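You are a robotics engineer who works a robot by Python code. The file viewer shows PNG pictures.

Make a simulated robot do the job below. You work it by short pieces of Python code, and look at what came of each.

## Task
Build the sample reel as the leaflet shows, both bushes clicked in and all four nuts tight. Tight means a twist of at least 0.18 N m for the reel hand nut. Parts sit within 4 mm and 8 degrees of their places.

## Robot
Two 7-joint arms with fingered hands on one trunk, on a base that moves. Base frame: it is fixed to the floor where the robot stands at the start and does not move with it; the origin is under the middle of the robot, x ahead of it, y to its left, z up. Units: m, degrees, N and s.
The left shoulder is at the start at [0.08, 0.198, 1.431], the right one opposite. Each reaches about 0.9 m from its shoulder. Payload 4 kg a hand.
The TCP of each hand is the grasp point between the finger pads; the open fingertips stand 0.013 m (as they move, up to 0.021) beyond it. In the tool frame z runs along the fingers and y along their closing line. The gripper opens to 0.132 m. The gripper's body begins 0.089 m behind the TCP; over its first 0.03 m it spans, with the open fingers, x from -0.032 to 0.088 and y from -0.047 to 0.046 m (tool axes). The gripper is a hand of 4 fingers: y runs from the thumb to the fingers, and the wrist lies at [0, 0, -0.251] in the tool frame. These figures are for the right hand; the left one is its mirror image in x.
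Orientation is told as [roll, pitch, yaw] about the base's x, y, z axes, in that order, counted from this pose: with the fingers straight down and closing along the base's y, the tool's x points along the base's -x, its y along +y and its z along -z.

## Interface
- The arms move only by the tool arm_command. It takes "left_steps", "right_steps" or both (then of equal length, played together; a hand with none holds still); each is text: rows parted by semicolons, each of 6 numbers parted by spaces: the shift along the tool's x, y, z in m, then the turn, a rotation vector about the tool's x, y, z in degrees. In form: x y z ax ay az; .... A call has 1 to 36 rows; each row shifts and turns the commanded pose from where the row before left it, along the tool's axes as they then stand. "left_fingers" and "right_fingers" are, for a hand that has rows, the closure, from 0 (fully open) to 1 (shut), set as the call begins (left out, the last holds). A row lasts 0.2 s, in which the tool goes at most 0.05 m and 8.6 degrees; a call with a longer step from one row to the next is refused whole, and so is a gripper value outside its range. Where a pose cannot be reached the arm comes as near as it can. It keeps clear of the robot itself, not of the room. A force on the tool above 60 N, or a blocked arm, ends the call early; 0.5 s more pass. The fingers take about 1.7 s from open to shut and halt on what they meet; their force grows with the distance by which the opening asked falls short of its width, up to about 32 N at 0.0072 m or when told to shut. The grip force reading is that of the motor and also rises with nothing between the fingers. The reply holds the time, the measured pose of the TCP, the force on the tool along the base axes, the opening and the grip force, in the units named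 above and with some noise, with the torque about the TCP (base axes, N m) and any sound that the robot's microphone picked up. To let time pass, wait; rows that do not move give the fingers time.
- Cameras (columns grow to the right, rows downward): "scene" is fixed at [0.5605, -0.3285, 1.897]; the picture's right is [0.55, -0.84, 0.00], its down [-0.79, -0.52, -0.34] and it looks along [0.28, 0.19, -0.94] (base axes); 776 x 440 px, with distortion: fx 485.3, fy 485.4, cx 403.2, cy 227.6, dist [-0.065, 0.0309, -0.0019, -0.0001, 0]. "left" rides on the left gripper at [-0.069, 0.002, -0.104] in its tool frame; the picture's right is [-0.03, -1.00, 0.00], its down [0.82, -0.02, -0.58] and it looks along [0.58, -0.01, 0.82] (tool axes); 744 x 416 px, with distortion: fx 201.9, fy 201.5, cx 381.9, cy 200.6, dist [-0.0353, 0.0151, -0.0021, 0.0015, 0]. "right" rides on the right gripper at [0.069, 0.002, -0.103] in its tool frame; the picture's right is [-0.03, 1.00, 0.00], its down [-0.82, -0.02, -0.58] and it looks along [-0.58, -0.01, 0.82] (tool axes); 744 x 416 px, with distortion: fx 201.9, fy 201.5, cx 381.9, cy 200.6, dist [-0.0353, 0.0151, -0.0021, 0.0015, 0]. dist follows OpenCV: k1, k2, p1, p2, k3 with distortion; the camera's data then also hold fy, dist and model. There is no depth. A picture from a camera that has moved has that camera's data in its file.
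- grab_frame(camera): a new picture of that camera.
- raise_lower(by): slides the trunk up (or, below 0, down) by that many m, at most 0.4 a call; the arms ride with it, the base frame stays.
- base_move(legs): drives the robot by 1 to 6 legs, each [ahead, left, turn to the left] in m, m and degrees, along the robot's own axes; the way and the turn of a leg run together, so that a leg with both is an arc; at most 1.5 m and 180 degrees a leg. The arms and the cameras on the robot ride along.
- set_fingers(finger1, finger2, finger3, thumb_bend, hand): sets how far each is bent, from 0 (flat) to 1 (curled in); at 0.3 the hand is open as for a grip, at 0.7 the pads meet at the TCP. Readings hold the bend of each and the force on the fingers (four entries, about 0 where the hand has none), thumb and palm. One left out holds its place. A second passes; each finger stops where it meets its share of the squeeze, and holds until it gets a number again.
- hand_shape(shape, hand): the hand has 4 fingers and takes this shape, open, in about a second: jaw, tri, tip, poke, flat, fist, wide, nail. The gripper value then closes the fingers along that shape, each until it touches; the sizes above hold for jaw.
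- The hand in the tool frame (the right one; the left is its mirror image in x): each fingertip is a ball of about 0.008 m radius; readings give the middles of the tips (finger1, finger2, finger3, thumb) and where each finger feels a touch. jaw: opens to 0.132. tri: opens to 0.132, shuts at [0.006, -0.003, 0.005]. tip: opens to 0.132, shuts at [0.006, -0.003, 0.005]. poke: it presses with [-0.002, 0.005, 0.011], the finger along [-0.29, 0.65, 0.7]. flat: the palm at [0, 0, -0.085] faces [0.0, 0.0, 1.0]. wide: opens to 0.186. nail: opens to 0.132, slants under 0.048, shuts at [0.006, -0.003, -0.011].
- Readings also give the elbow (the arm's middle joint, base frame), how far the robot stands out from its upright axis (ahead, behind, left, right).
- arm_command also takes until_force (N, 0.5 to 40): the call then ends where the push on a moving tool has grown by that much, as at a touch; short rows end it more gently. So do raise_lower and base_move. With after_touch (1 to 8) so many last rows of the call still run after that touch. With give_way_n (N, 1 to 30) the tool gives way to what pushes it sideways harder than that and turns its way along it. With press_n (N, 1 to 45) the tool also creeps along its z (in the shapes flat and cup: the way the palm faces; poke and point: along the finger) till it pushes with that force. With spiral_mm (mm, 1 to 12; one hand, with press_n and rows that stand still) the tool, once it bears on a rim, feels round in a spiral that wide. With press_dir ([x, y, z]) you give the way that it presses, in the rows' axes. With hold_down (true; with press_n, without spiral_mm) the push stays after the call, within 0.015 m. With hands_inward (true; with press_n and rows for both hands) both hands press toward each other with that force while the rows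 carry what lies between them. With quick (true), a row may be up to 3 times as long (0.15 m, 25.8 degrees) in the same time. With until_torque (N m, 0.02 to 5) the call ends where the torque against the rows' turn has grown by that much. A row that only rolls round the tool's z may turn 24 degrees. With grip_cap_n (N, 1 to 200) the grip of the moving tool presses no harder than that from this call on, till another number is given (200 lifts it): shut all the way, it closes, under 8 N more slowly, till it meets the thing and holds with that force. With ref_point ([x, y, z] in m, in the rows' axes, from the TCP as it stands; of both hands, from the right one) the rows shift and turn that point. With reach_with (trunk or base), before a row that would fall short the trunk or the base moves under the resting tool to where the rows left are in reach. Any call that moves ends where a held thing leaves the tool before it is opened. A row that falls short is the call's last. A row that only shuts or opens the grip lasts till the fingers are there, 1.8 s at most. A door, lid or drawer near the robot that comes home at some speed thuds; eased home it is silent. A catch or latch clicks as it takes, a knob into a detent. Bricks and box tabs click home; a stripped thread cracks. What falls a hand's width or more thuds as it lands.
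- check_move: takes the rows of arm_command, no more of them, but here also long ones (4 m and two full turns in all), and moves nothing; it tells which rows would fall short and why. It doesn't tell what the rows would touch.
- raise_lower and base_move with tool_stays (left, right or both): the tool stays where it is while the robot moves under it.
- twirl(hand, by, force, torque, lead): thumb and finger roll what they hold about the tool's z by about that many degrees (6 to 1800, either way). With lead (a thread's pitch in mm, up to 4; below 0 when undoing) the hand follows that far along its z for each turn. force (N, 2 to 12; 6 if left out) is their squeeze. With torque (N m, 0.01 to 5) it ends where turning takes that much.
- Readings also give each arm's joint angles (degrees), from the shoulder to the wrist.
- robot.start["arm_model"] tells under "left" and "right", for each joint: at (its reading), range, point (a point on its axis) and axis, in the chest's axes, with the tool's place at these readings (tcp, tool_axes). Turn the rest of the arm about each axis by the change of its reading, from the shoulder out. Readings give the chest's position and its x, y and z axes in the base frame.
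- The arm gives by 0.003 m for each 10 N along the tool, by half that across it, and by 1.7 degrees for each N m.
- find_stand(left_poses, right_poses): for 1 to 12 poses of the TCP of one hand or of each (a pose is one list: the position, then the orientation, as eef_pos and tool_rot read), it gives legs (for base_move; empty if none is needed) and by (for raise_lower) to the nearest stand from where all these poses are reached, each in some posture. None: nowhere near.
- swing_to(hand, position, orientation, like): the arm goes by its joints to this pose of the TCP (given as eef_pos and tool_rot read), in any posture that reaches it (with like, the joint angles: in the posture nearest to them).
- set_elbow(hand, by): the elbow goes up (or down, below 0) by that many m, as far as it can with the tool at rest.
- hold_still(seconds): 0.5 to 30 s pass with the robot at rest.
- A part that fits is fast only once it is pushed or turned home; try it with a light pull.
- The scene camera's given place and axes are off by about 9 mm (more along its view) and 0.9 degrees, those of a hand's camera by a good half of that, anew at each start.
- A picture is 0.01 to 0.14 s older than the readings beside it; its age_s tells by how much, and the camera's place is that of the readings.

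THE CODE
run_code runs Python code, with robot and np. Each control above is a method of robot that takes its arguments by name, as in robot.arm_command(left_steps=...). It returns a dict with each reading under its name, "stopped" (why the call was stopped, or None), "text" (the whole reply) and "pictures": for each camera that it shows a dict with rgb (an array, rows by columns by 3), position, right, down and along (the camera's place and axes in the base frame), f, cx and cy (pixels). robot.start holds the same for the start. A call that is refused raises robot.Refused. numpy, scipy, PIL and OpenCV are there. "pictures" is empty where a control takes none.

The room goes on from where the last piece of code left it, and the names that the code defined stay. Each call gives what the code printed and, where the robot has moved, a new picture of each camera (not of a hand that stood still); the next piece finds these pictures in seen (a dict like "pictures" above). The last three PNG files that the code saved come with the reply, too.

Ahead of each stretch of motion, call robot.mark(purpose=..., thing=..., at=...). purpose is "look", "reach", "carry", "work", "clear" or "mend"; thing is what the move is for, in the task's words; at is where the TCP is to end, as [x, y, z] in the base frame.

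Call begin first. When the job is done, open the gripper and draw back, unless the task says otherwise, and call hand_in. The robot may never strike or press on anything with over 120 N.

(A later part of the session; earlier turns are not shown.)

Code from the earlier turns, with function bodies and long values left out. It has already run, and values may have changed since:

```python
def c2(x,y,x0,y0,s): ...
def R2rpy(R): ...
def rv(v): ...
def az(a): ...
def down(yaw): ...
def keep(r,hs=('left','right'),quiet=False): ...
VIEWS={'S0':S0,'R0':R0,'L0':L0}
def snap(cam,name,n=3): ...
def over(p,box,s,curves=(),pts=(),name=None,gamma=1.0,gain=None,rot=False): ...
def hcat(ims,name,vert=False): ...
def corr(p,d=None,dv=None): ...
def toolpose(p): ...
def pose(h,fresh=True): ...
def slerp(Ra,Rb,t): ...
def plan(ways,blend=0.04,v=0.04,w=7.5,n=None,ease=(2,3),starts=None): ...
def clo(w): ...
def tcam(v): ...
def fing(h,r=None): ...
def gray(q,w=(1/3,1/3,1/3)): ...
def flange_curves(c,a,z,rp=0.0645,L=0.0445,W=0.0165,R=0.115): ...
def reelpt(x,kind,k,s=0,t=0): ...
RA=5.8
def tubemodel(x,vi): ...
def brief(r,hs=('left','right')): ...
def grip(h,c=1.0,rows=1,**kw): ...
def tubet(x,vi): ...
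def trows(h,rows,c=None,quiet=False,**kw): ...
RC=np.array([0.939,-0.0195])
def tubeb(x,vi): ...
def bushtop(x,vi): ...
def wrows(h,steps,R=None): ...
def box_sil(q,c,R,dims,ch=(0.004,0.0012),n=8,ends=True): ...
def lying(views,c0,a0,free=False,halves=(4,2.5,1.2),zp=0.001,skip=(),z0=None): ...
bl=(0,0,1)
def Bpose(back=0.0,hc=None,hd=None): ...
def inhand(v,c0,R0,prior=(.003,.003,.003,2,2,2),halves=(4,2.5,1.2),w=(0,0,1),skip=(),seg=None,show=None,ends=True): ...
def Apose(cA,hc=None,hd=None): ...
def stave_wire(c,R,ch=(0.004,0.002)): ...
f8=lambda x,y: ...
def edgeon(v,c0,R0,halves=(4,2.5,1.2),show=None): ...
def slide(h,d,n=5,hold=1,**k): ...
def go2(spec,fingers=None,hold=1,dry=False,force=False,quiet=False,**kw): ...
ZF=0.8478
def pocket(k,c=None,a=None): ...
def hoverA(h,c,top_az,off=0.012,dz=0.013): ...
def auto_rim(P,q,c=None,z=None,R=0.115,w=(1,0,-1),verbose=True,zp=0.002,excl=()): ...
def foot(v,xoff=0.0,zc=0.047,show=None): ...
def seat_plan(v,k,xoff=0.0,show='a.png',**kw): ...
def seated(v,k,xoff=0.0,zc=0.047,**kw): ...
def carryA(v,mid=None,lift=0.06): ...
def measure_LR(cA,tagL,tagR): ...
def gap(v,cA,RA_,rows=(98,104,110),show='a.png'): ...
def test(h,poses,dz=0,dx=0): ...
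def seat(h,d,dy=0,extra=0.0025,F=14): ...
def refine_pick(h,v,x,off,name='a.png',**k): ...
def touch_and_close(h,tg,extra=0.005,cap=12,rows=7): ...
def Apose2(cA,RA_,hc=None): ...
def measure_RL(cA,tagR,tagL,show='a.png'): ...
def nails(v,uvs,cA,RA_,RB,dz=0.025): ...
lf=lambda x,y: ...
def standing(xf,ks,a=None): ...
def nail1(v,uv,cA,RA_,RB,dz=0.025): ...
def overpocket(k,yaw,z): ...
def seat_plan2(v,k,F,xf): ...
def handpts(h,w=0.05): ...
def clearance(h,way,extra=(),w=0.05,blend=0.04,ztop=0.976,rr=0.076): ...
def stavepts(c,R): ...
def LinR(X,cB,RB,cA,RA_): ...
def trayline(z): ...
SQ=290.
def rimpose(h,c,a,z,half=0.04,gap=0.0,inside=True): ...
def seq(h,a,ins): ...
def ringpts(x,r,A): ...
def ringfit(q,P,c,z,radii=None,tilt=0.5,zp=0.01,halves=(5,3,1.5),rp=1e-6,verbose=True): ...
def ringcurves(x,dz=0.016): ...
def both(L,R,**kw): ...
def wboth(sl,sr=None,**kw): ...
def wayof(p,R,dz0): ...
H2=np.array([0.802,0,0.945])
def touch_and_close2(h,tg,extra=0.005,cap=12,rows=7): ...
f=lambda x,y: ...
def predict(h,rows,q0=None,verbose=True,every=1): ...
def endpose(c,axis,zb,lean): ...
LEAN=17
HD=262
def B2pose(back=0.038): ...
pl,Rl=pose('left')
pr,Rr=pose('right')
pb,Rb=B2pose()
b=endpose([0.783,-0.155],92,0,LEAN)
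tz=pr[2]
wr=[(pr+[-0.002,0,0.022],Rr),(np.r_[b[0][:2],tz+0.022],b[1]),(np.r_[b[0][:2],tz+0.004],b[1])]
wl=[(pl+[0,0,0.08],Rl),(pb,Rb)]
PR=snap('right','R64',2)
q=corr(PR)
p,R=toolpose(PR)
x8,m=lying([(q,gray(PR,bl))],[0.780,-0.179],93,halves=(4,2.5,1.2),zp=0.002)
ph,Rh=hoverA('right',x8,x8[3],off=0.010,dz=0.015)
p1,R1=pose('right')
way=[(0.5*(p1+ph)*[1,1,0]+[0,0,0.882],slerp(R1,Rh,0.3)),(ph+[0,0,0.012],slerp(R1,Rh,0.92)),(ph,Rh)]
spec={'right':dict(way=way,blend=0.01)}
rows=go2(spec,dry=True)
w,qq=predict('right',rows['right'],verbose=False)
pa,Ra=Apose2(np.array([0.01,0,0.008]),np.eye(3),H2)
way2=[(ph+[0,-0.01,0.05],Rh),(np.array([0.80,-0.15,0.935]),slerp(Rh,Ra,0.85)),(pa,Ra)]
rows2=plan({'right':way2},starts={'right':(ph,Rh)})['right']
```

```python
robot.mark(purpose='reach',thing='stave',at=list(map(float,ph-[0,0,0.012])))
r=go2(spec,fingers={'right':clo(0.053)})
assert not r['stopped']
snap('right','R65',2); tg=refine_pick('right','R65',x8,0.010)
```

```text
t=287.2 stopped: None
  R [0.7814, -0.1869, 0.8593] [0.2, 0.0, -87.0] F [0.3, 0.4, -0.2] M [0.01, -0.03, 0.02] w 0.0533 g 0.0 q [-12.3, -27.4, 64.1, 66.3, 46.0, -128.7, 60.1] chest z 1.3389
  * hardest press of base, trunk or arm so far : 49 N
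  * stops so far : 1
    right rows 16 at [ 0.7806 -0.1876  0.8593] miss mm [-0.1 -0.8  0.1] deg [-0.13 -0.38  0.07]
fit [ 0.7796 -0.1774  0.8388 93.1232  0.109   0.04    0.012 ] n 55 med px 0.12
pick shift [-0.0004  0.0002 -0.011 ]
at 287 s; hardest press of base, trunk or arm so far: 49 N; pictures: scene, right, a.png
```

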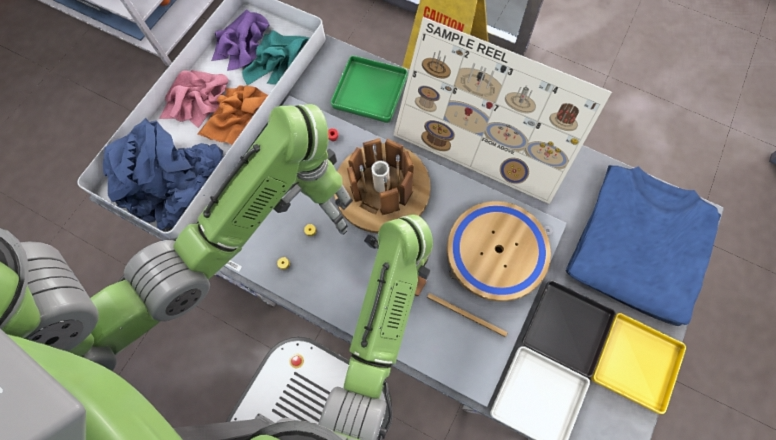

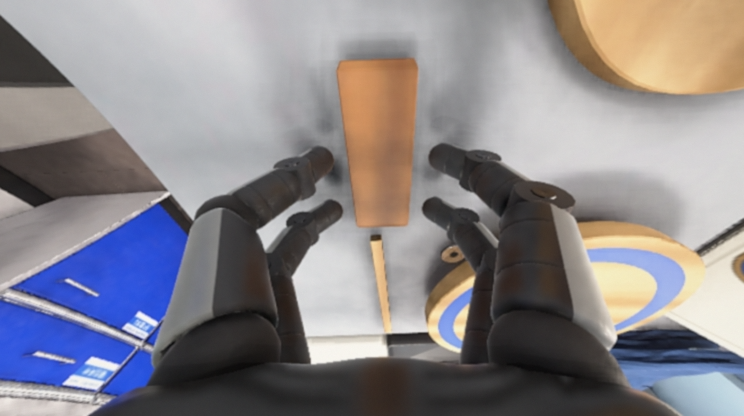

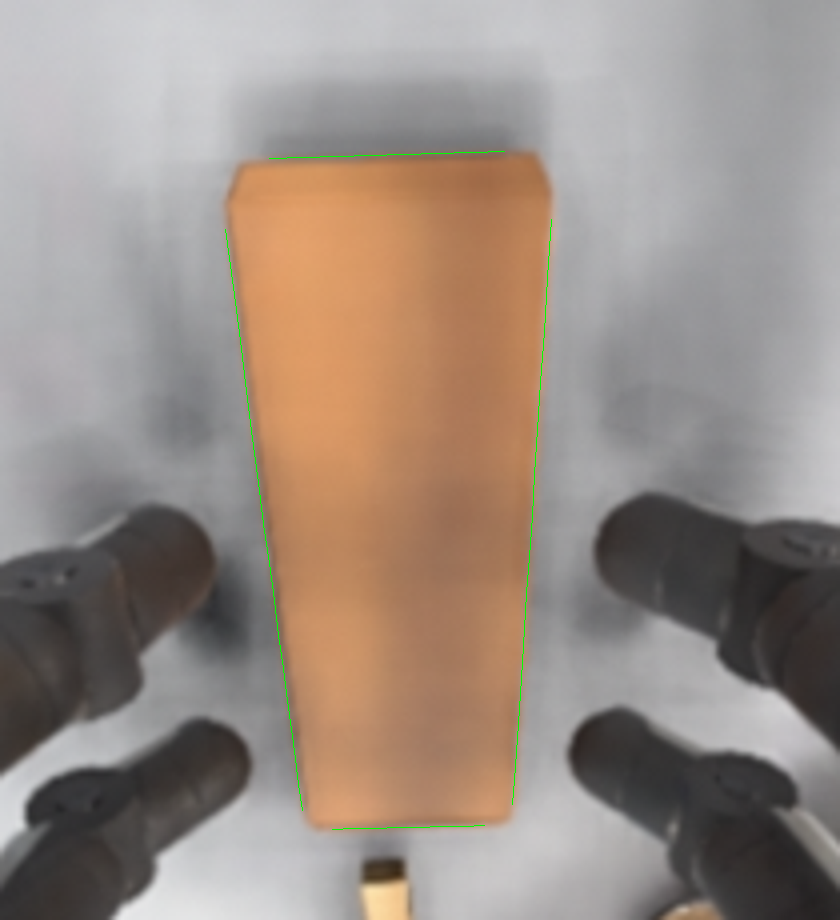

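```python
tg=(tg[0]+[-0.0015,0,0],tg[1])
r=touch_and_close2('right',tg)
snap('right','R66',2)
cA,RA_=inhand('R66',[0.010,0.0005,0.008],np.eye(3),prior=(.003,.003,.001,.3,.3,2),show=((280,20,490,250),4,'a.png'))
pa,Ra=Apose2(cA,RA_,H2); p0,R0=pose('right')
way=[(p0+[0.012,-0.005,0.055],R0),(np.array([0.808,-0.14,0.932]),slerp(R0,Ra,0.9)),(pa,Ra)]
spec={'right':dict(way=way)}
rows=go2(spec,dry=True); print(predict('right',rows['right'],every=3),clearance('right',way,[stavepts(cA,RA_)],w=0.04,ztop=0.95))
```

```text
t=288.8 stopped: stopped in row 5 (right hand): the force on the tool changed by as much as was asked; the commanded pose now lies on the row's line, as far along as the tool got
  R [0.7798, -0.1878, 0.8473] [0.0, 0.3, -86.9] F [-1.1, 0.3, 0.9] M [-0.02, 0.02, -0.03] w 0.0534 g 0.1 q [-11.9, -27.2, 62.6, 66.2, 45.1, -126.5, 58.6] chest z 1.3389
  * right_touch : [None, [-0.0232, 0.0349, 0.0141], [-0.0219, -0.0348, 0.0139], None]
  * hardest press of base, trunk or arm so far : 49 N
  * stops so far : 1
  * stopped in row 5 (right hand) : the force on the tool changed by as much as was asked; the commanded pose now lies on the row's line, as far along as the tool got
moved [-0.0012 -0.0005 -0.0115] asked [-0.0019  0.0002 -0.011 ]
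t=291.0 stopped: None
  R [0.7784, -0.1866, 0.8459] [0.0, 0.3, -86.9] F [-0.2, 0.4, -0.4] M [-0.02, 0.0, 0.02] w 0.0345 g 12.8 q [-11.9, -27.3, 62.5, 66.2, 45.1, -126.5, 58.5] chest z 1.3389
  * right_mean force : [0.18, -0.02, 0.44]
  * right_touch : [[0.0176, 0.0203, 0.0052], [-0.0181, 0.0209, 0.0056], [-0.017, -0.0191, 0.0044], [0.0182, -0.0195, 0.0052]]
  * hardest press of base, trunk or arm so far : 49 N
  * stops so far : 1
  tips [[0.0188, 0.0272, 0.0054], [-0.0178, 0.0256, 0.0051], [-0.0176, -0.0241, 0.006], [0.0181, -0.0239, 0.0052]] bend [0.59, 0.59, 0.61, 0.6] ff [11.4, 10.7, 10.0, 0.0, 12.0, 0.1]
fit [ 0.0113  0.0017  0.0082  0.0986 -0.8001  0.143 ] n 54 med px 0.17
rows 19 every row is in reach
1 [ -12.  -28.   64.   66.   47. -129.   60.] j3 [ 0.002 -0.213 -0.149] j4 [ 0.13  -0.187 -0.261] wrist dist 0.358 err 0.000
4 [  -2.  -30.   71.   67.   63. -131.   57.] j3 [-0.006 -0.2   -0.145] j4 [ 0.13  -0.196 -0.249] wrist dist 0.354 err 0.000
7 [   9.  -31.   68.   66.   81. -125.   48.] j3 [-0.007 -0.184 -0.144] j4 [ 0.123 -0.204 -0.255] wrist dist 0.351 err 0.000
10 [  17.  -28.   62.   60.   99. -120.   38.] j3 [ 0.002 -0.175 -0.148] j4 [ 0.122 -0.21  -0.266] wrist dist 0.353 err 0.000
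13 [  18.  -23.   54.   51.  116. -116.   28.] j3 [ 0.015 -0.177 -0.154] j4 [ 0.127 -0.213 -0.28 ] wrist dist 0.348 err 0.000
16 [  3. -22.  48.  50. 120. -96.  15.] j3 [ 0.015 -0.194 -0.155] j4 [ 0.12  -0.199 -0.291] wrist dist 0.330 err 0.000
19 [ -1. -21.  47.  50. 121. -91.  11.] j3 [ 0.017 -0.199 -0.156] j4 [ 0.121 -0.196 -0.293] wrist dist 0.329 err 0.000
(array([-0.008,  0.12 ,  0.329]), array([ -1.457 , -21.3763,  46.591 ,  49.8342, 120.8167, -90.9744,  11.3742])) (np.float64(0.0169), np.float64(0.8366))
at 291 s; hardest press of base, trunk or arm so far: 49 N; pictures: scene, right, a.png
```

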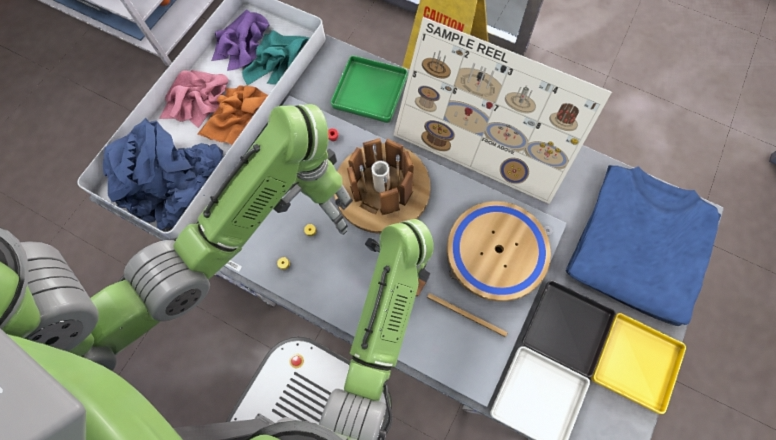

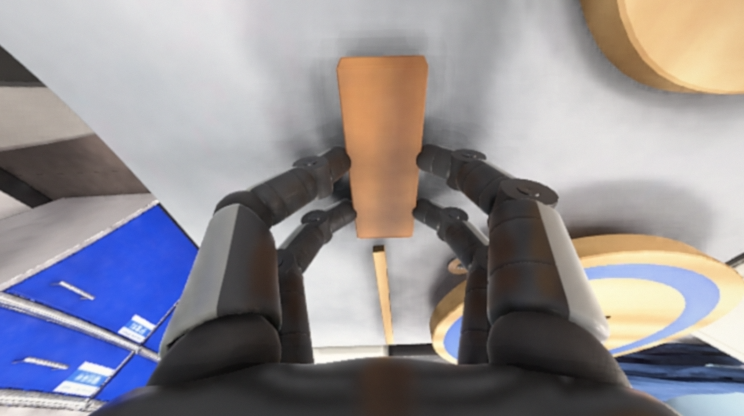

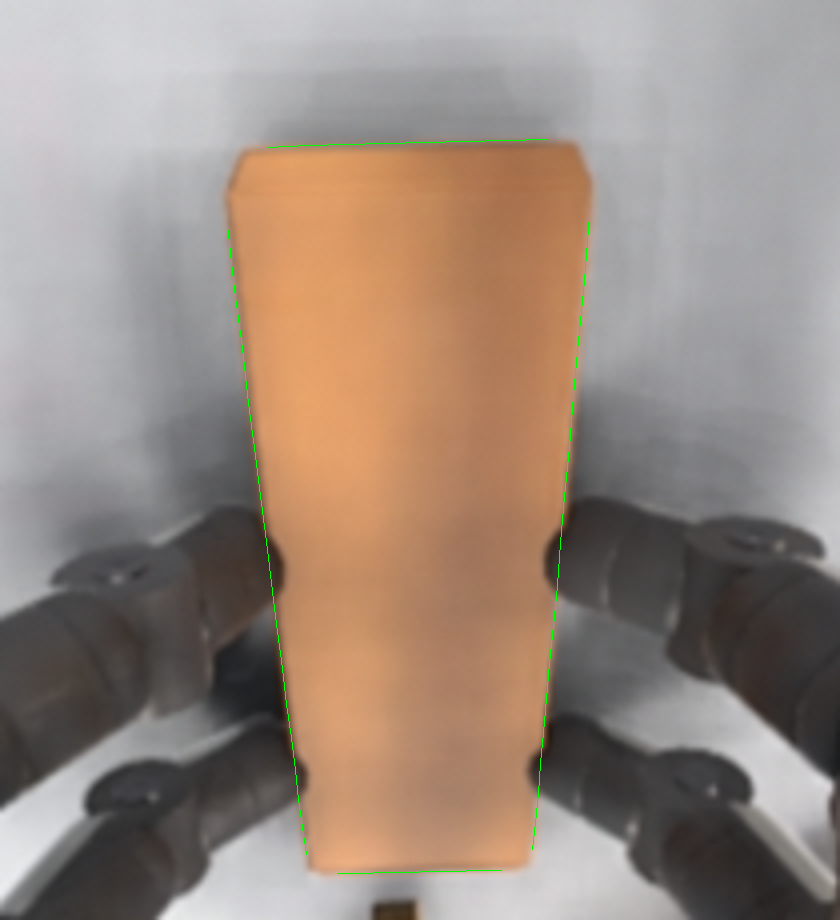

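```python
robot.mark(purpose='carry',thing='stave',at=list(map(float,pa)))
r=go2(spec); assert not r['stopped']
cA,RA_,c0,cB,RB=measure_RL(cA,'R67','L42')
```

```text
t=295.0 stopped: None
  R [0.8001, -0.0055, 0.9326] [-164.2, 89.9, 98.2] F [-0.2, 0.1, 0.4] M [-0.02, -0.02, 0.05] w 0.0343 g 11.7 q [-1.6, -20.4, 46.8, 47.1, 121.4, -91.3, 10.0] chest z 1.3451
  * right_touch : [[0.018, 0.0209, 0.005], [-0.0175, 0.0207, 0.0049], [-0.017, -0.0186, 0.0048], [0.0182, -0.0194, 0.0045]]
  * hardest press of base, trunk or arm so far : 49 N
  * stops so far : 1
    right rows 19 at [ 0.8    -0.0063  0.933 ] miss mm [ 0.8  1.6 -0.8] deg [0.17 0.26 0.28]
fit [ 0.0111  0.0016  0.0092 -0.0719 -1.2178  0.1366] n 54 med px 0.11
fit [ 0.0188 -0.0014  0.0879] n 32 med px 0.18
by readings [ 0.0187 -0.0026  0.0879] by B camera [ 0.0188 -0.0014  0.0879] angles [ 0.19 -1.17 -0.29]
at 295 s; hardest press of base, trunk or arm so far: 49 N; pictures: scene, right, a.png
```

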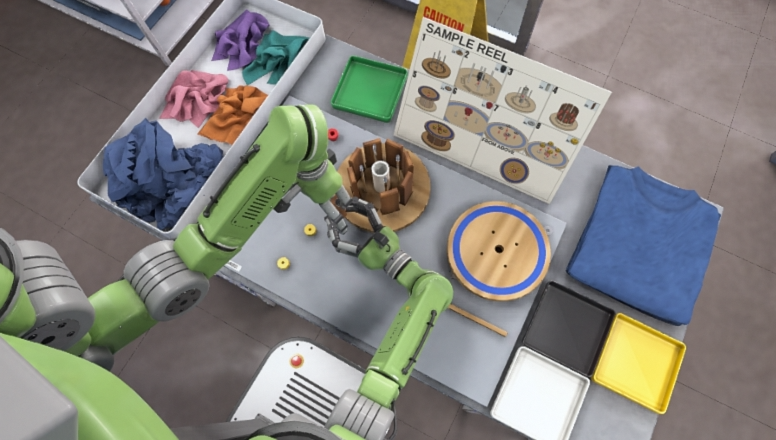

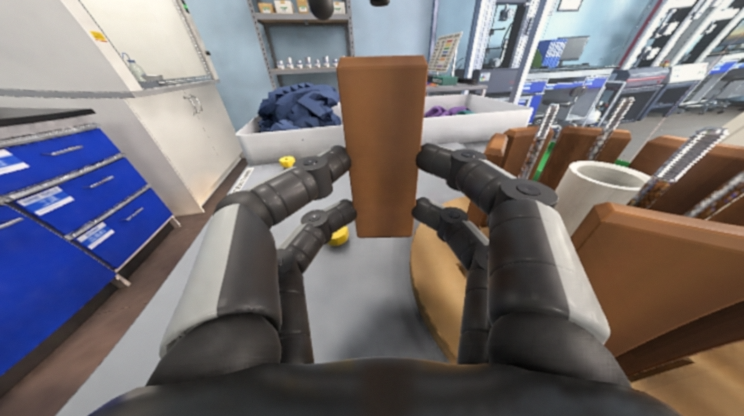

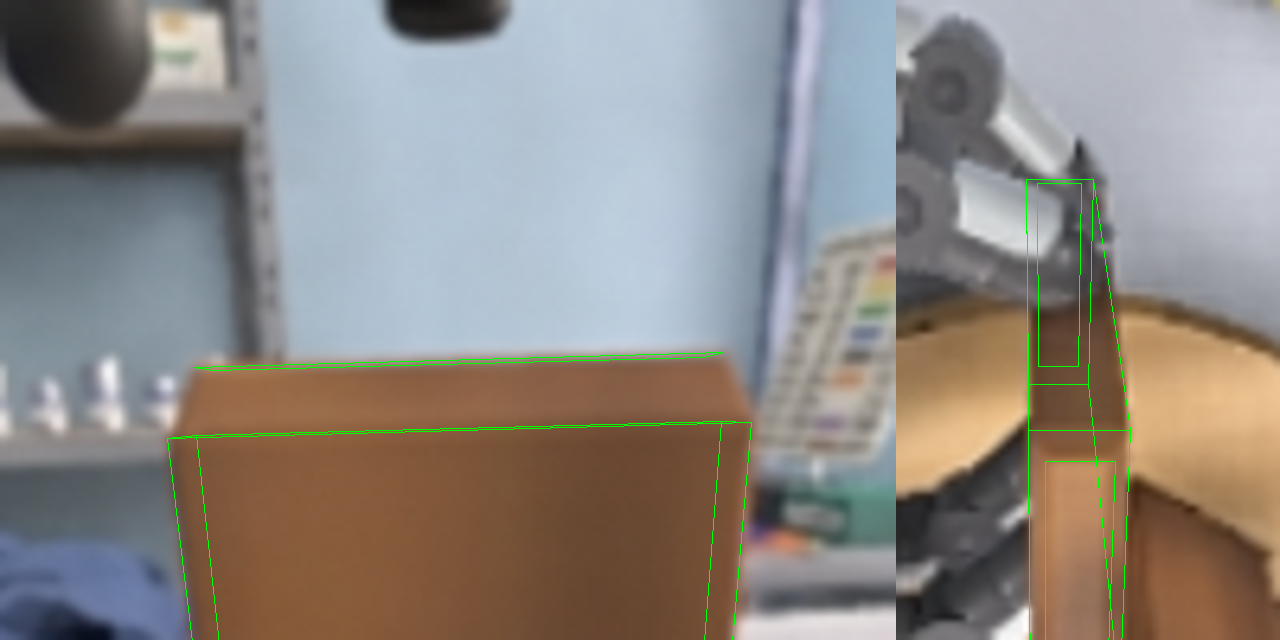

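```python
xb_,zb_=nail1('R67',c2(445,42,310,0,6.4),cA,RA_,RB); print(xb_,zb_)
robot.mark(purpose='reach',thing='stave',at=list(map(float,pose('left')[0]-[0,0,0.039])))
r=slide('left',[0.5*(xb_+cB[0]-0.018)-0.0005,cB[1]+0.6*0.047*RB[1,0],0.5*(zb_+cB[2])-0.049])
r=keep(robot.set_fingers(hand='left',finger2=0.76,finger3=0.76),hs=('left','right')); fing('left')
snap('right','R68',2); snap('left','L43',2)
hcat([over(tcam('R68'),(310,0,450,130),6,stave_wire(cA,RA_)),over(tcam('L43'),(340,110,425,240),6)],'a.png')
xt=ringfit(corr(VIEWS['S8']),VIEWS['S8'],[0.946,-0.328],0.870,tilt=1e-4,zp=0.002,halves=(2,1.5,1)); TF2=xt[:2].copy()
FO=np.array([0.0185,0.0,0.0]); pr,Rr=pose('right'); pl,Rl=pose('left')
pH,RH=rimpose('right',TF2,SQ,0.905,gap=0.010)
wr=[(pr+0.055*az(HD),Rr),(np.array([0.86,-0.24,0.95]),slerp(Rr,RH,0.6)),(pH+[-0.01,0.02,0.02],RH),(pH,RH)]
p4,R4=overpocket(4,95.8,ZF+0.1035+0.012)
wl=[(np.r_[pl[:2]+[0.008,0],1.015],slerp(Rl,R4,0.1)),(np.r_[0.832,-0.005,1.058],slerp(Rl,R4,0.85)),(np.r_[p4[:2]+[-0.001,0],1.064],R4)]
spec={'right':dict(way=wr,delay=3),'left':dict(way=wl,delay=8,blend=0.015,v=0.028)}
rows=go2(spec,dry=True,hold=0); print(predict('right',rows['right'],every=2),clearance('right',wr,w=0.056,ztop=0.95))
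p,R=pl.copy(),Rl.copy()
for w in rows['left'][7:]:
    p=p+R@w[:3]; R=R@rv(w[3:]); f_=p+R@np.array([0.0185,0,0.1035]); print(np.round(f_,3),'r %.3f yaw %.0f'%(np.linalg.norm(f_[:2]-RC),R2rpy(R)[2]))
```

```text
nail in stave frame [ 0.0754 -0.0005  0.0234]
0.0005032296966657058 0.08877638473043171
t=296.6 stopped: None
  L [0.7847, 0.0022, 0.9926] [0.1, 0.0, 171.9] F [0.4, 0.3, 1.3] M [0.0, -0.02, 0.0] w 0.1155 g 0.1 q [-19.4, -22.4, 84.8, 53.4, 113.2, 155.8, 29.7] chest z 1.3456
  * hardest press of base, trunk or arm so far : 49 N
  * stops so far : 1
t=297.7 stopped: None
  L [0.7847, 0.0023, 0.9924] [0.1, 0.0, 172.0] F [0.7, 0.8, -0.5] M [0.04, 0.02, 0.02] w 0.1155 g 3.3 q [-19.3, -22.4, 84.8, 53.4, 113.2, 155.7, 29.7] chest z 1.3456
  R [0.7998, -0.0058, 0.9326] [-170.9, 89.7, 91.3] F [-0.2, -0.7, 0.2] M [0.06, 0.01, -0.02] w 0.0345 g 12.0 q [-1.5, -20.0, 45.6, 48.2, 121.4, -91.4, 10.3] chest z 1.3456
  * left_mean force : [0.0, 0.36, 0.08]
  * left_touch : [None, [0.0179, 0.0051, 0.0019], [0.0172, -0.0074, 0.0033], None]
  * right_mean force : [-0.19, -0.61, -0.21]
  * right_touch : [[0.0177, 0.0207, 0.0051], [-0.0178, 0.0211, 0.0052], [-0.0175, -0.0192, 0.005], [0.0181, -0.0193, 0.0053]]
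  * hardest press of base, trunk or arm so far : 49 N
  * stops so far : 1
  tips [[-0.018, 0.065, 0.0065], [0.0175, 0.0109, 0.0031], [0.0182, -0.0123, 0.0031], [-0.019, -0.0645, 0.0062]] bend [0.35, 0.69, 0.68, 0.38] ff [0.0, 3.2, 3.9, 0.0, 0.0, 0.1]
fit [ 0.9472 -0.33    0.8674 -0.      0.      0.0883  0.1041] n 363 med px 0.01
  arcs [(np.float64(2.0), np.float64(356.0))]
rows 21 every row is in reach
1 [ -2. -20.  46.  48. 121. -91.  10.] j3 [ 0.021 -0.199 -0.158] j4 [ 0.126 -0.196 -0.293] wrist dist 0.331 err 0.000
3 [ -2. -20.  46.  48. 121. -91.  10.] j3 [ 0.021 -0.199 -0.158] j4 [ 0.126 -0.196 -0.293] wrist dist 0.331 err 0.000
5 [   5.  -22.   47.   49.  123. -100.   15.] j3 [ 0.016 -0.192 -0.156] j4 [ 0.119 -0.201 -0.293] wrist dist 0.325 err 0.000
7 [  14.  -22.   54.   51.  114. -114.   27.] j3 [ 0.018 -0.182 -0.156] j4 [ 0.134 -0.211 -0.28 ] wrist dist 0.356 err 0.000
9 [  17.  -18.   59.   52.  106. -124.   35.] j3 [ 0.028 -0.182 -0.159] j4 [ 0.158 -0.222 -0.263] wrist dist 0.390 err 0.000
11 [  18.  -14.   63.   50.   99. -134.   40.] j3 [ 0.041 -0.185 -0.163] j4 [ 0.184 -0.232 -0.245] wrist dist 0.419 err 0.000
13 [  18.   -6.   63.   47.   91. -142.   41.] j3 [ 0.063 -0.192 -0.167] j4 [ 0.215 -0.242 -0.228] wrist dist 0.449 err 0.000
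15 [  19.    9.   52.   44.   78. -143.   34.] j3 [ 0.103 -0.206 -0.166] j4 [ 0.258 -0.26  -0.215] wrist dist 0.495 err 0.000
17 [  20.   24.   36.   44.   61. -137.   21.] j3 [ 0.142 -0.221 -0.153] j4 [ 0.296 -0.277 -0.205] wrist dist 0.537 err 0.000
19 [  21.   38.   21.   42.   44. -124.    8.] j3 [ 0.174 -0.234 -0.133] j4 [ 0.326 -0.292 -0.19 ] wrist dist 0.572 err 0.000
21 [  22.   44.   14.   38.   39. -117.    2.] j3 [ 0.186 -0.241 -0.121] j4 [ 0.335 -0.302 -0.18 ] wrist dist 0.585 err 0.000
(array([0.015, 0.119, 0.325]), array([  22.1571,   43.7922,   13.884 ,   37.5093,   39.2221, -116.7277,    1.7831])) (np.float64(0.0094), np.float64(0.8873))
[0.802 0.001 0.889] r 0.139 yaw 172
[0.804 0.    0.896] r 0.136 yaw 170
[ 0.809 -0.001  0.908] r 0.132 yaw 165
[ 0.814 -0.005  0.916] r 0.126 yaw 157
[ 0.818 -0.008  0.922] r 0.122 yaw 150
[ 0.822 -0.011  0.928] r 0.118 yaw 143
[ 0.825 -0.014  0.933] r 0.114 yaw 135
[ 0.829 -0.016  0.939] r 0.110 yaw 128
[ 0.832 -0.019  0.944] r 0.107 yaw 121
[ 0.836 -0.021  0.95 ] r 0.103 yaw 113
[ 0.844 -0.023  0.955] r 0.095 yaw 106
[ 0.859 -0.025  0.958] r 0.080 yaw 101
[ 0.87  -0.026  0.96 ] r 0.070 yaw 97
[ 0.874 -0.026  0.96 ] r 0.065 yaw 96
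at 298 s; hardest press of base, trunk or arm so far: 49 N; pictures: scene, right, left, a.png
```

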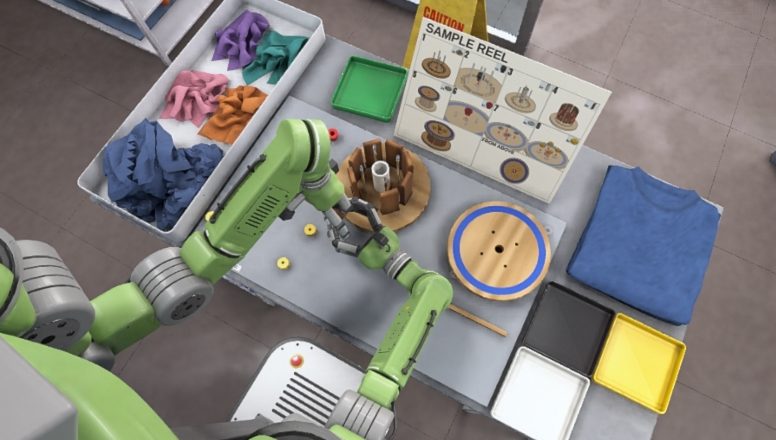

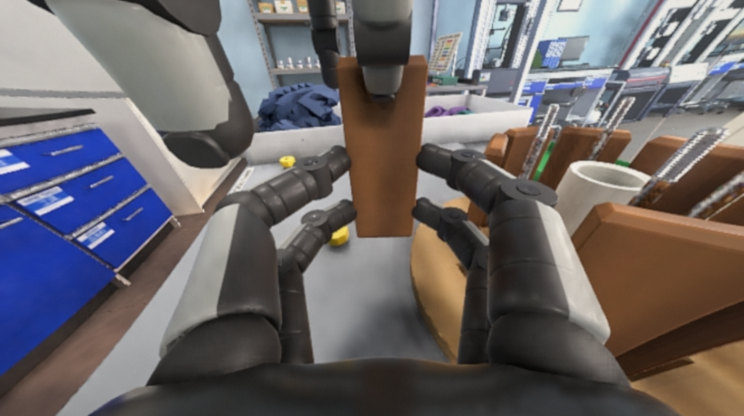

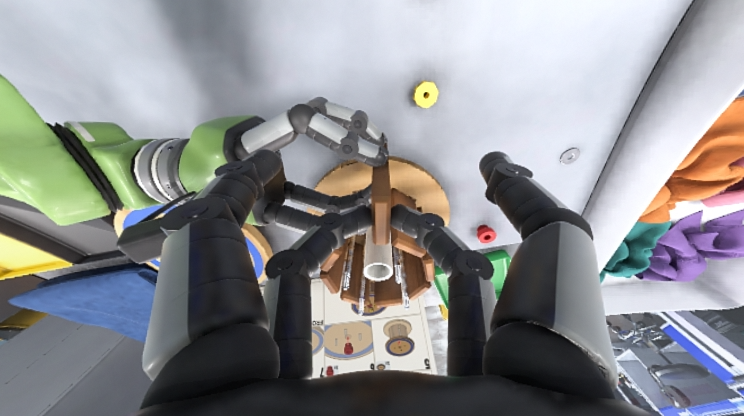

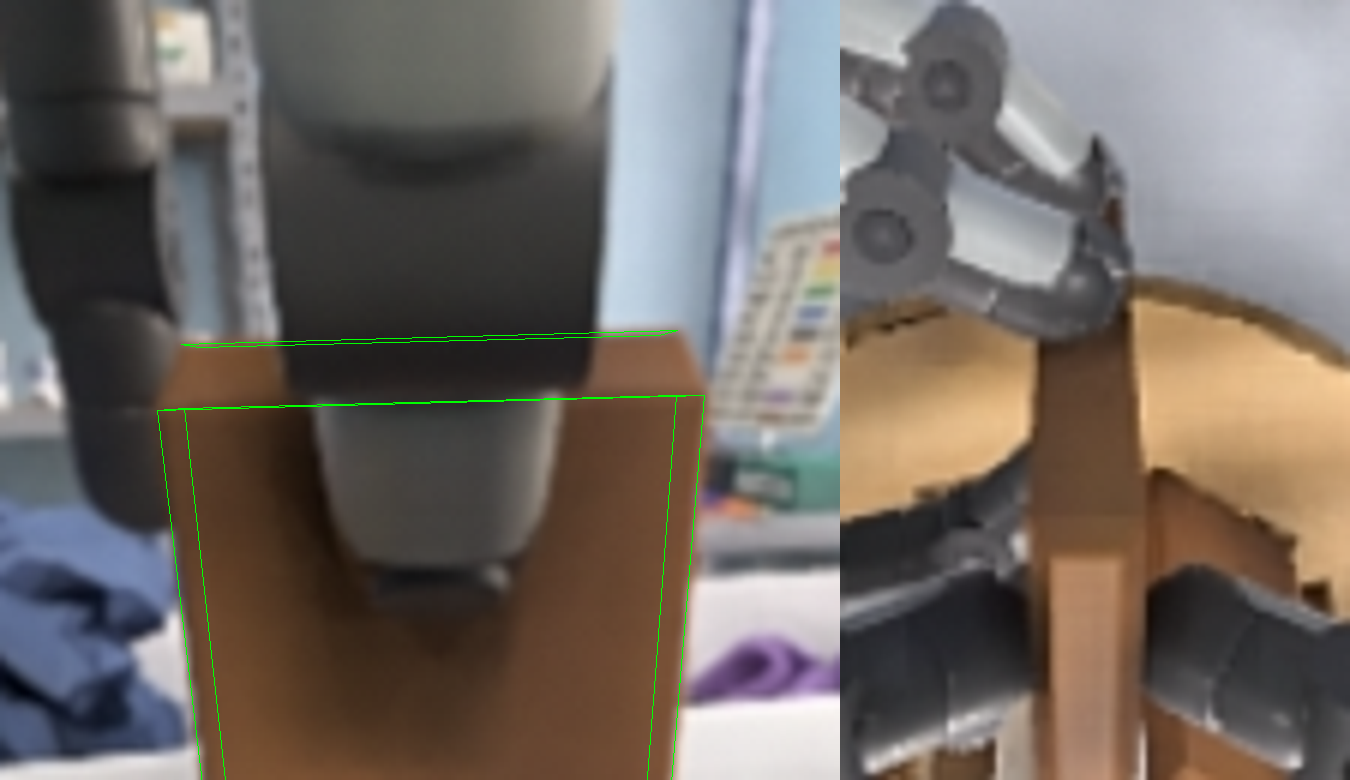

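```python
robot.mark(purpose='carry',thing='stave',at=list(map(float,p4-[0,0,0.02])))
r=go2(spec,fingers={'right':clo(0.054)},hold=0); assert not r['stopped']
P=snap('left','L44',2); xf=auto_rim(P,corr(P)); F=foot('L44',xoff=0.018,zc=0.049,show='b.png'); print(F); fing('left')
d,dy=seat_plan2('L44',4,F,xf)
```

```text
t=303.6 stopped: None
  R [0.9965, -0.4667, 0.9031] [-0.1, 0.0, -70.1] F [-0.5, 0.8, 0.0] M [0.01, -0.04, 0.05] w 0.0536 g 0.0 q [22.2, 41.8, 19.1, 34.2, 39.0, -116.5, 1.7] chest z 1.3428
  L [0.8745, -0.0088, 1.0663] [-0.3, -0.2, 95.8] F [-1.3, -0.6, -0.3] M [0.02, -0.02, -0.02] w 0.1155 g 4.4 q [-18.1, 6.9, 86.7, 21.3, 116.0, 152.4, -44.8] chest z 1.3428
  * left_touch : [None, [0.0185, 0.0052, 0.0022], [0.0181, -0.0072, 0.0023], None]
  * hardest press of base, trunk or arm so far : 49 N
  * stops so far : 1
    right rows 21 at [ 0.9957 -0.4665  0.9068] miss mm [-0.8 -0.9  1.8] deg [-0.08 -0.01 -0.19]
    left rows 21 at [ 0.8736 -0.0081  1.0667] miss mm [ 1.4 -0.5  2.7] deg [ 0.14 -0.3   0.14]
arcs [(np.float64(15.0), np.float64(227.5))]
fit [ 0.9391 -0.0191  0.847   0.115 ] n 74 med px 0.07
fit [0.0162 0.0022] n 32 med px 0.11
[0.0162 0.0022 0.1035]
  tips [[-0.018, 0.065, 0.0065], [0.0175, 0.0109, 0.0031], [0.0182, -0.0123, 0.0031], [-0.019, -0.0645, 0.0062]] bend [0.35, 0.69, 0.68, 0.38] ff [0.0, 3.8, 3.8, 0.1, 0.0, 0.0]
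to pocket mouth [ 0.0016 -0.0014 -0.1161] dyaw -0.14
at 304 s; hardest press of base, trunk or arm so far: 49 N; pictures: scene, right, left, b.png
```

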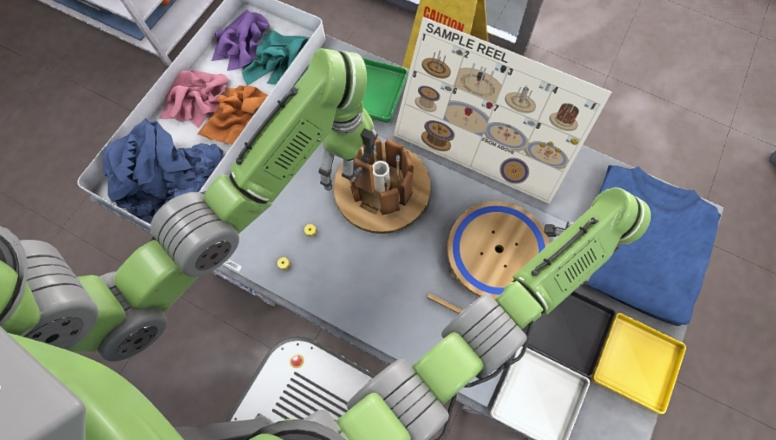

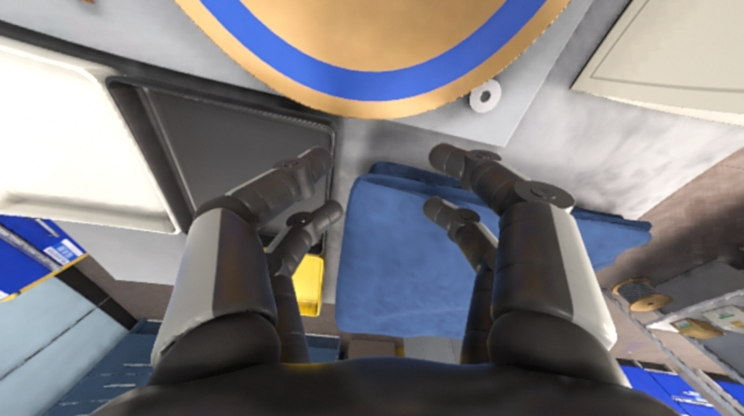

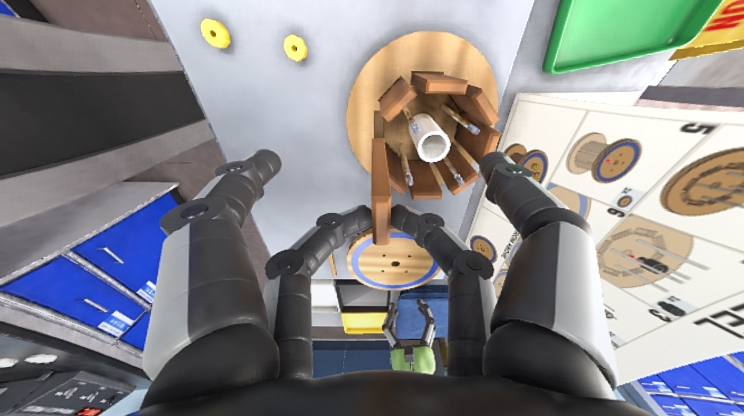

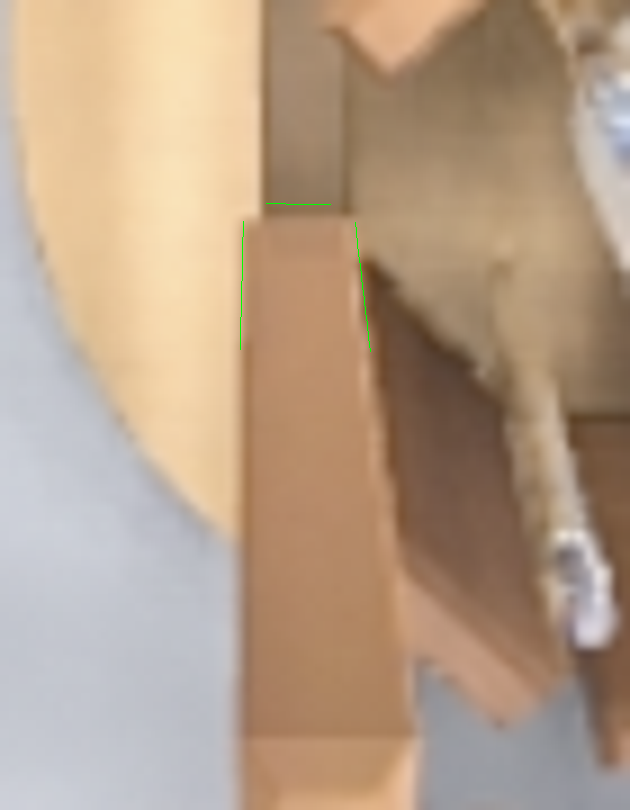

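```python
F=np.array([0.0177,0.002,0.1035]); d,dy=seat_plan2('L44',4,F,xf)
p0,R0=pose('left')
r=go2({'left':dict(way=[(p0+[d[0]*0.8,d[1],-0.015],R0),(p0+[d[0]*0.8,d[1],d[2]+0.011],down(95.8))],v=0.028,blend=0.01)}); assert not r['stopped']
P=snap('left','L45',3); xf=auto_rim(P,corr(P)); d,dy=seat_plan2('L45',4,F,xf)
over(corr(P),(300,20,580,300),4,flange_curves(xf[:2],RA,xf[2]),name='a.png')
```

```text
to pocket mouth [ 0.0012  0.     -0.1161] dyaw -0.14
t=305.7 stopped: None
  L [0.8742, -0.0066, 0.9593] [0.0, 0.4, 95.8] F [-0.3, 0.2, -0.3] M [0.0, 0.01, 0.01] w 0.1155 g 3.6 q [-17.7, 2.5, 68.3, 36.9, 128.5, 137.3, -33.2] chest z 1.3428
  * left_touch : [None, [0.0177, 0.0044, 0.0016], [0.0176, -0.0067, 0.0033], None]
  * hardest press of base, trunk or arm so far : 49 N
  * stops so far : 1
    left rows 8 at [ 0.8739 -0.0084  0.9591] miss mm [-0.6 -0.4 -2.4] deg [-0.37  0.08  0.07]
arcs [(np.float64(35.0), np.float64(85.0)), (np.float64(107.5), np.float64(222.5))]
fit [ 0.9383 -0.02    0.8457  0.115 ] n 58 med px 0.06
to pocket mouth [ 0.0008  0.0004 -0.0101] dyaw -0.07
at 306 s; hardest press of base, trunk or arm so far: 49 N; pictures: scene, left, a.png
```

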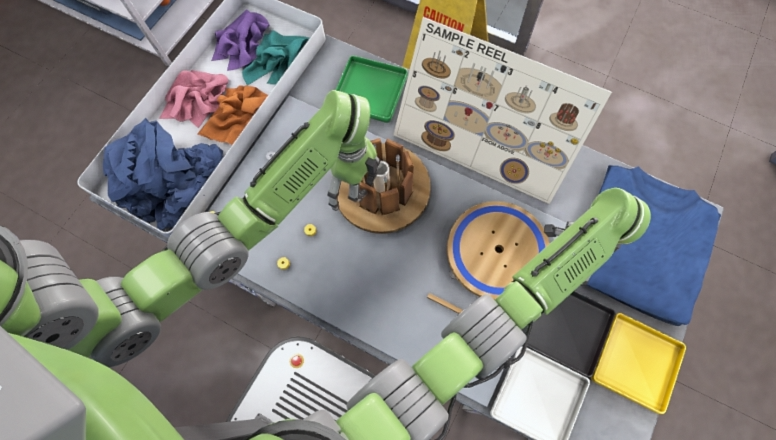

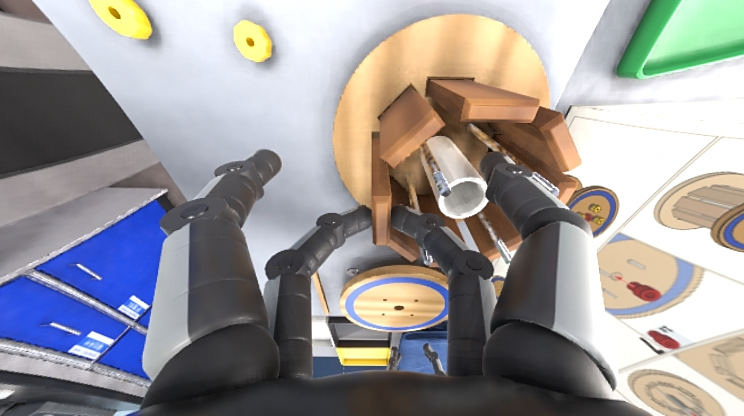

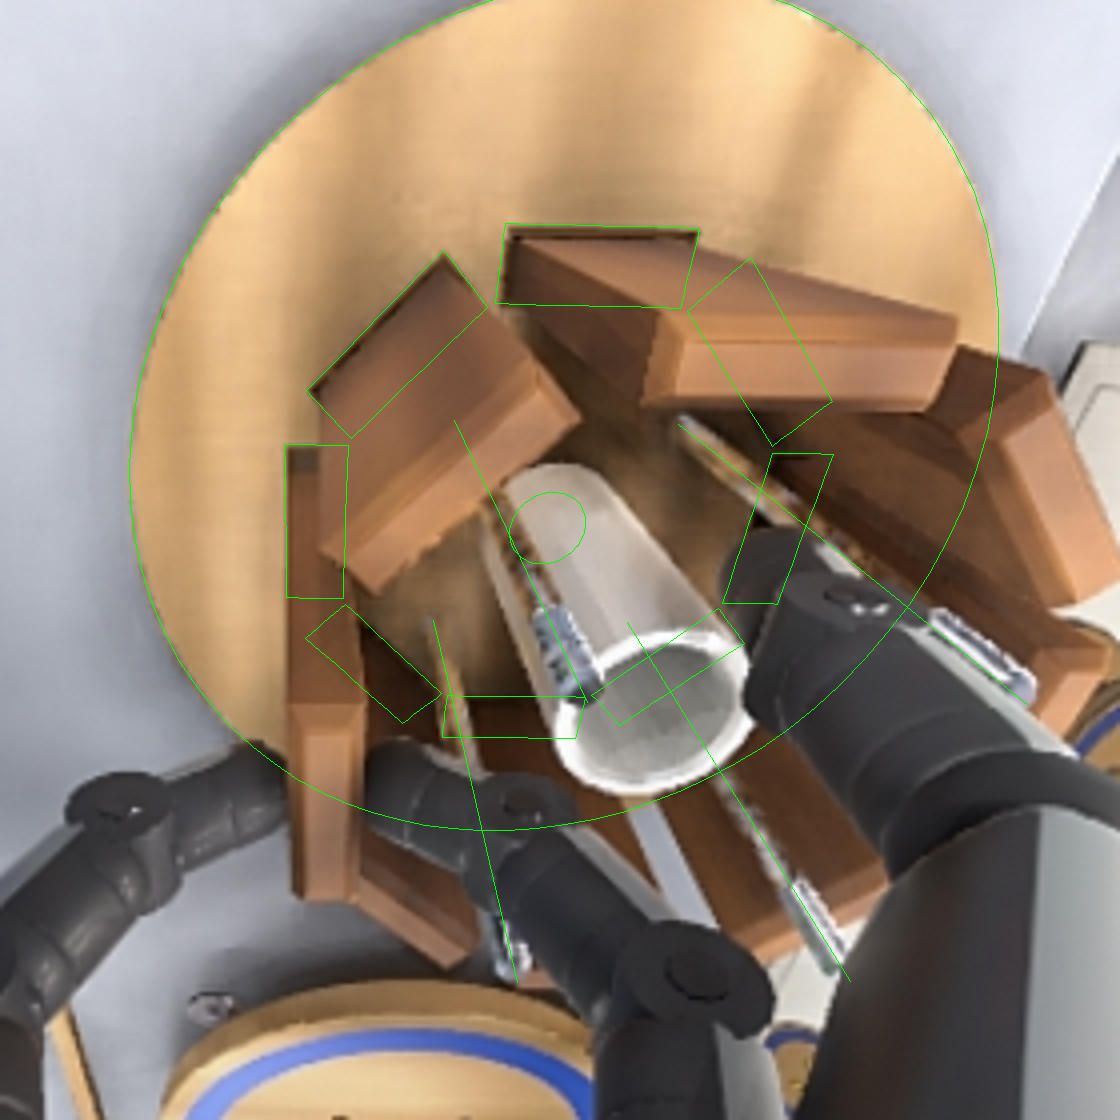

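```python
r=seat('left',d,dy,extra=0.0015); fing('left')
P=snap('left','L46',3); t=seated('L46',4,xoff=0.0177,zc=0.049); xf=auto_rim(P,corr(P),verbose=False)
over(corr(P),(300,20,640,320),3.5,standing(xf,[4,3,2,1]),name='a.png')
```

```text
t=307.3 stopped: None
  L [0.8751, -0.0076, 0.9418] [0.1, 0.4, 95.4] F [0.7, -0.6, 1.0] M [-0.04, 0.0, 0.0] w 0.1155 g 4.5 q [-17.6, 2.7, 65.0, 38.2, 130.7, 134.2, -31.6] chest z 1.3428
  * left_touch : [None, [0.0179, 0.0046, 0.0019], [0.0181, -0.0074, 0.0033], None]
  * hardest press of base, trunk or arm so far : 49 N
  * stops so far : 1
moved [ 0.0009  0.0018 -0.0189] depth in pocket 0.0088
  tips [[-0.018, 0.065, 0.0065], [0.0175, 0.0109, 0.0031], [0.0182, -0.0123, 0.0031], [-0.019, -0.0645, 0.0062]] bend [0.35, 0.7, 0.68, 0.38] ff [0.1, 4.3, 4.4, 0.0, 0.1, 0.1]
flange [ 0.9389 -0.0189  0.8456] stave top rel pocket mouth [0.0016 0.0012 0.1003]
at 307 s; hardest press of base, trunk or arm so far: 49 N; pictures: scene, left, a.png
```

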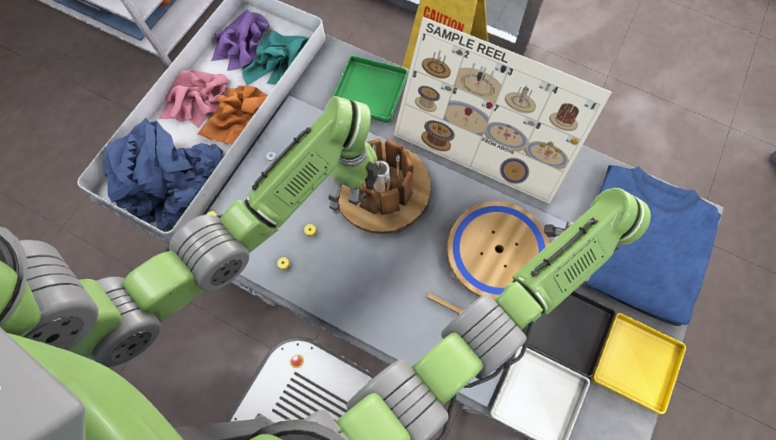

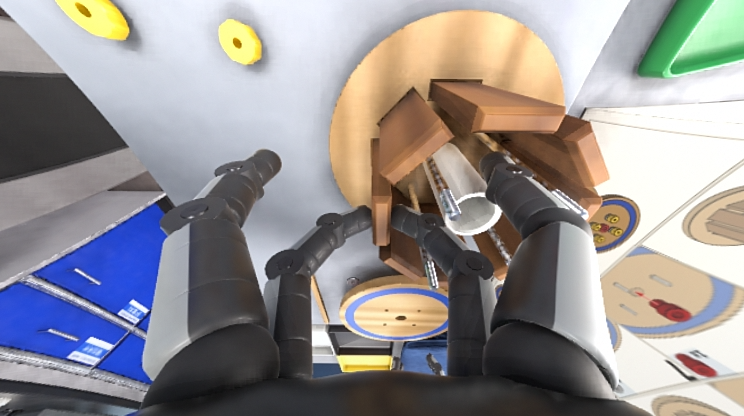

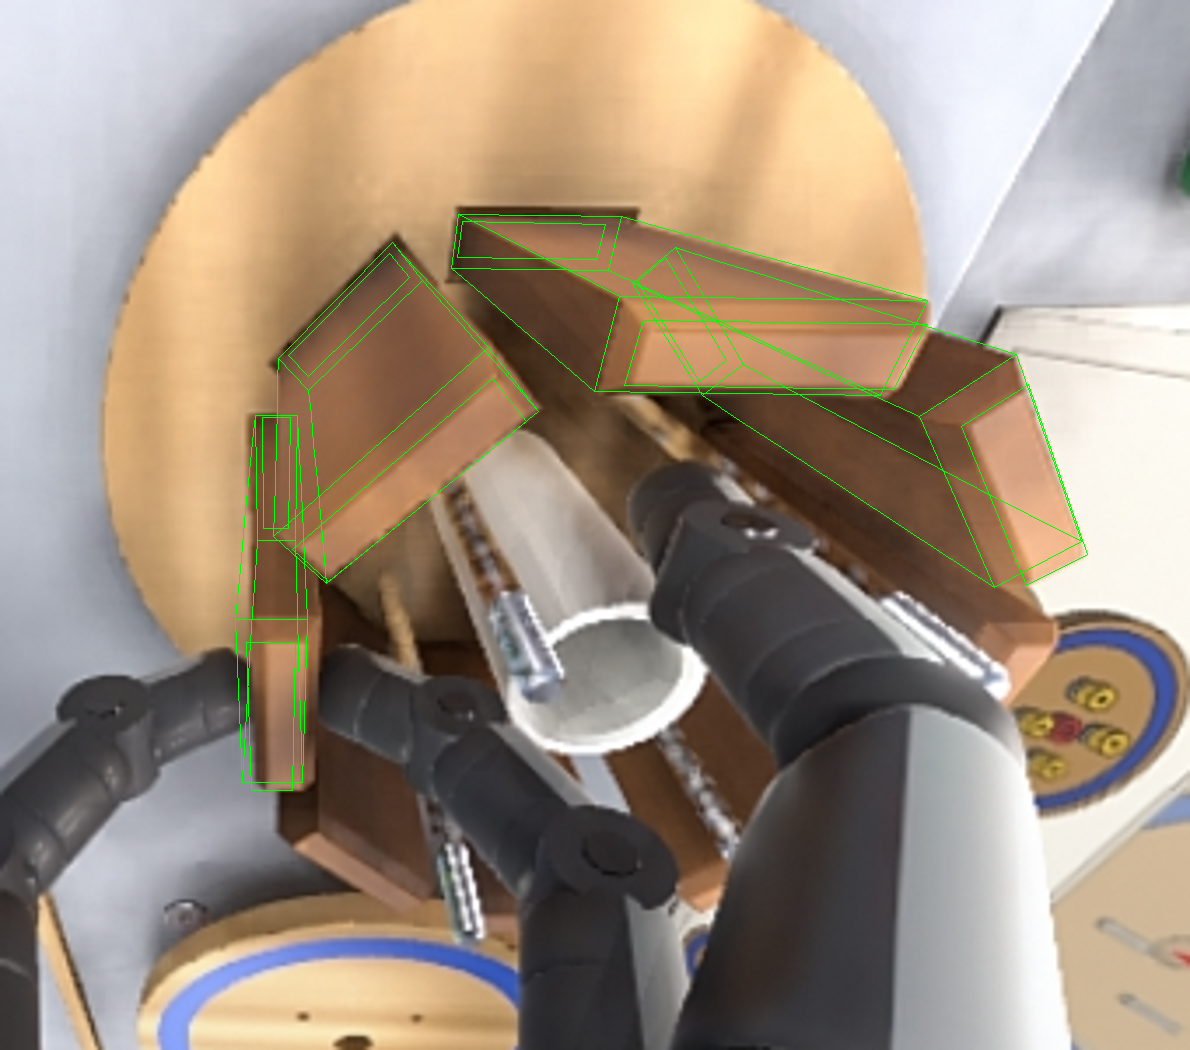

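```python
pl,Rl=pose('left')
robot.mark(purpose='clear',thing='stave',at=list(map(float,pl+[0,0,0.065])))
r=keep(robot.set_fingers(hand='left',finger2=0.62,finger3=0.62),hs=('left',),quiet=True)
r=trows('left',wrows('left',[[0,0,0.012],[0,0,0.027],[0,0,0.026]]))
P=snap('left','L47',4); xf=auto_rim(P,corr(P))
over(corr(P),(330,50,570,260),5,standing(xf,range(8)),name='a.png')
over(corr(P),(330,50,570,260),5,name='b.png')
```

```text
t=309.8 stopped: None
  L [0.8752, -0.0088, 1.0043] [0.1, 0.4, 95.4] F [0.3, -1.0, -0.5] M [0.01, -0.03, 0.0] w 0.1155 g 0.0 q [-17.6, 3.9, 75.4, 32.1, 122.6, 145.1, -39.5] chest z 1.3428
  * hardest press of base, trunk or arm so far : 49 N
  * stops so far : 1
arcs [(np.float64(22.5), np.float64(235.0))]
fit [ 0.9391 -0.0191  0.8462  0.115 ] n 74 med px 0.06
at 310 s; hardest press of base, trunk or arm so far: 49 N; pictures: scene, left, a.png, b.png
```

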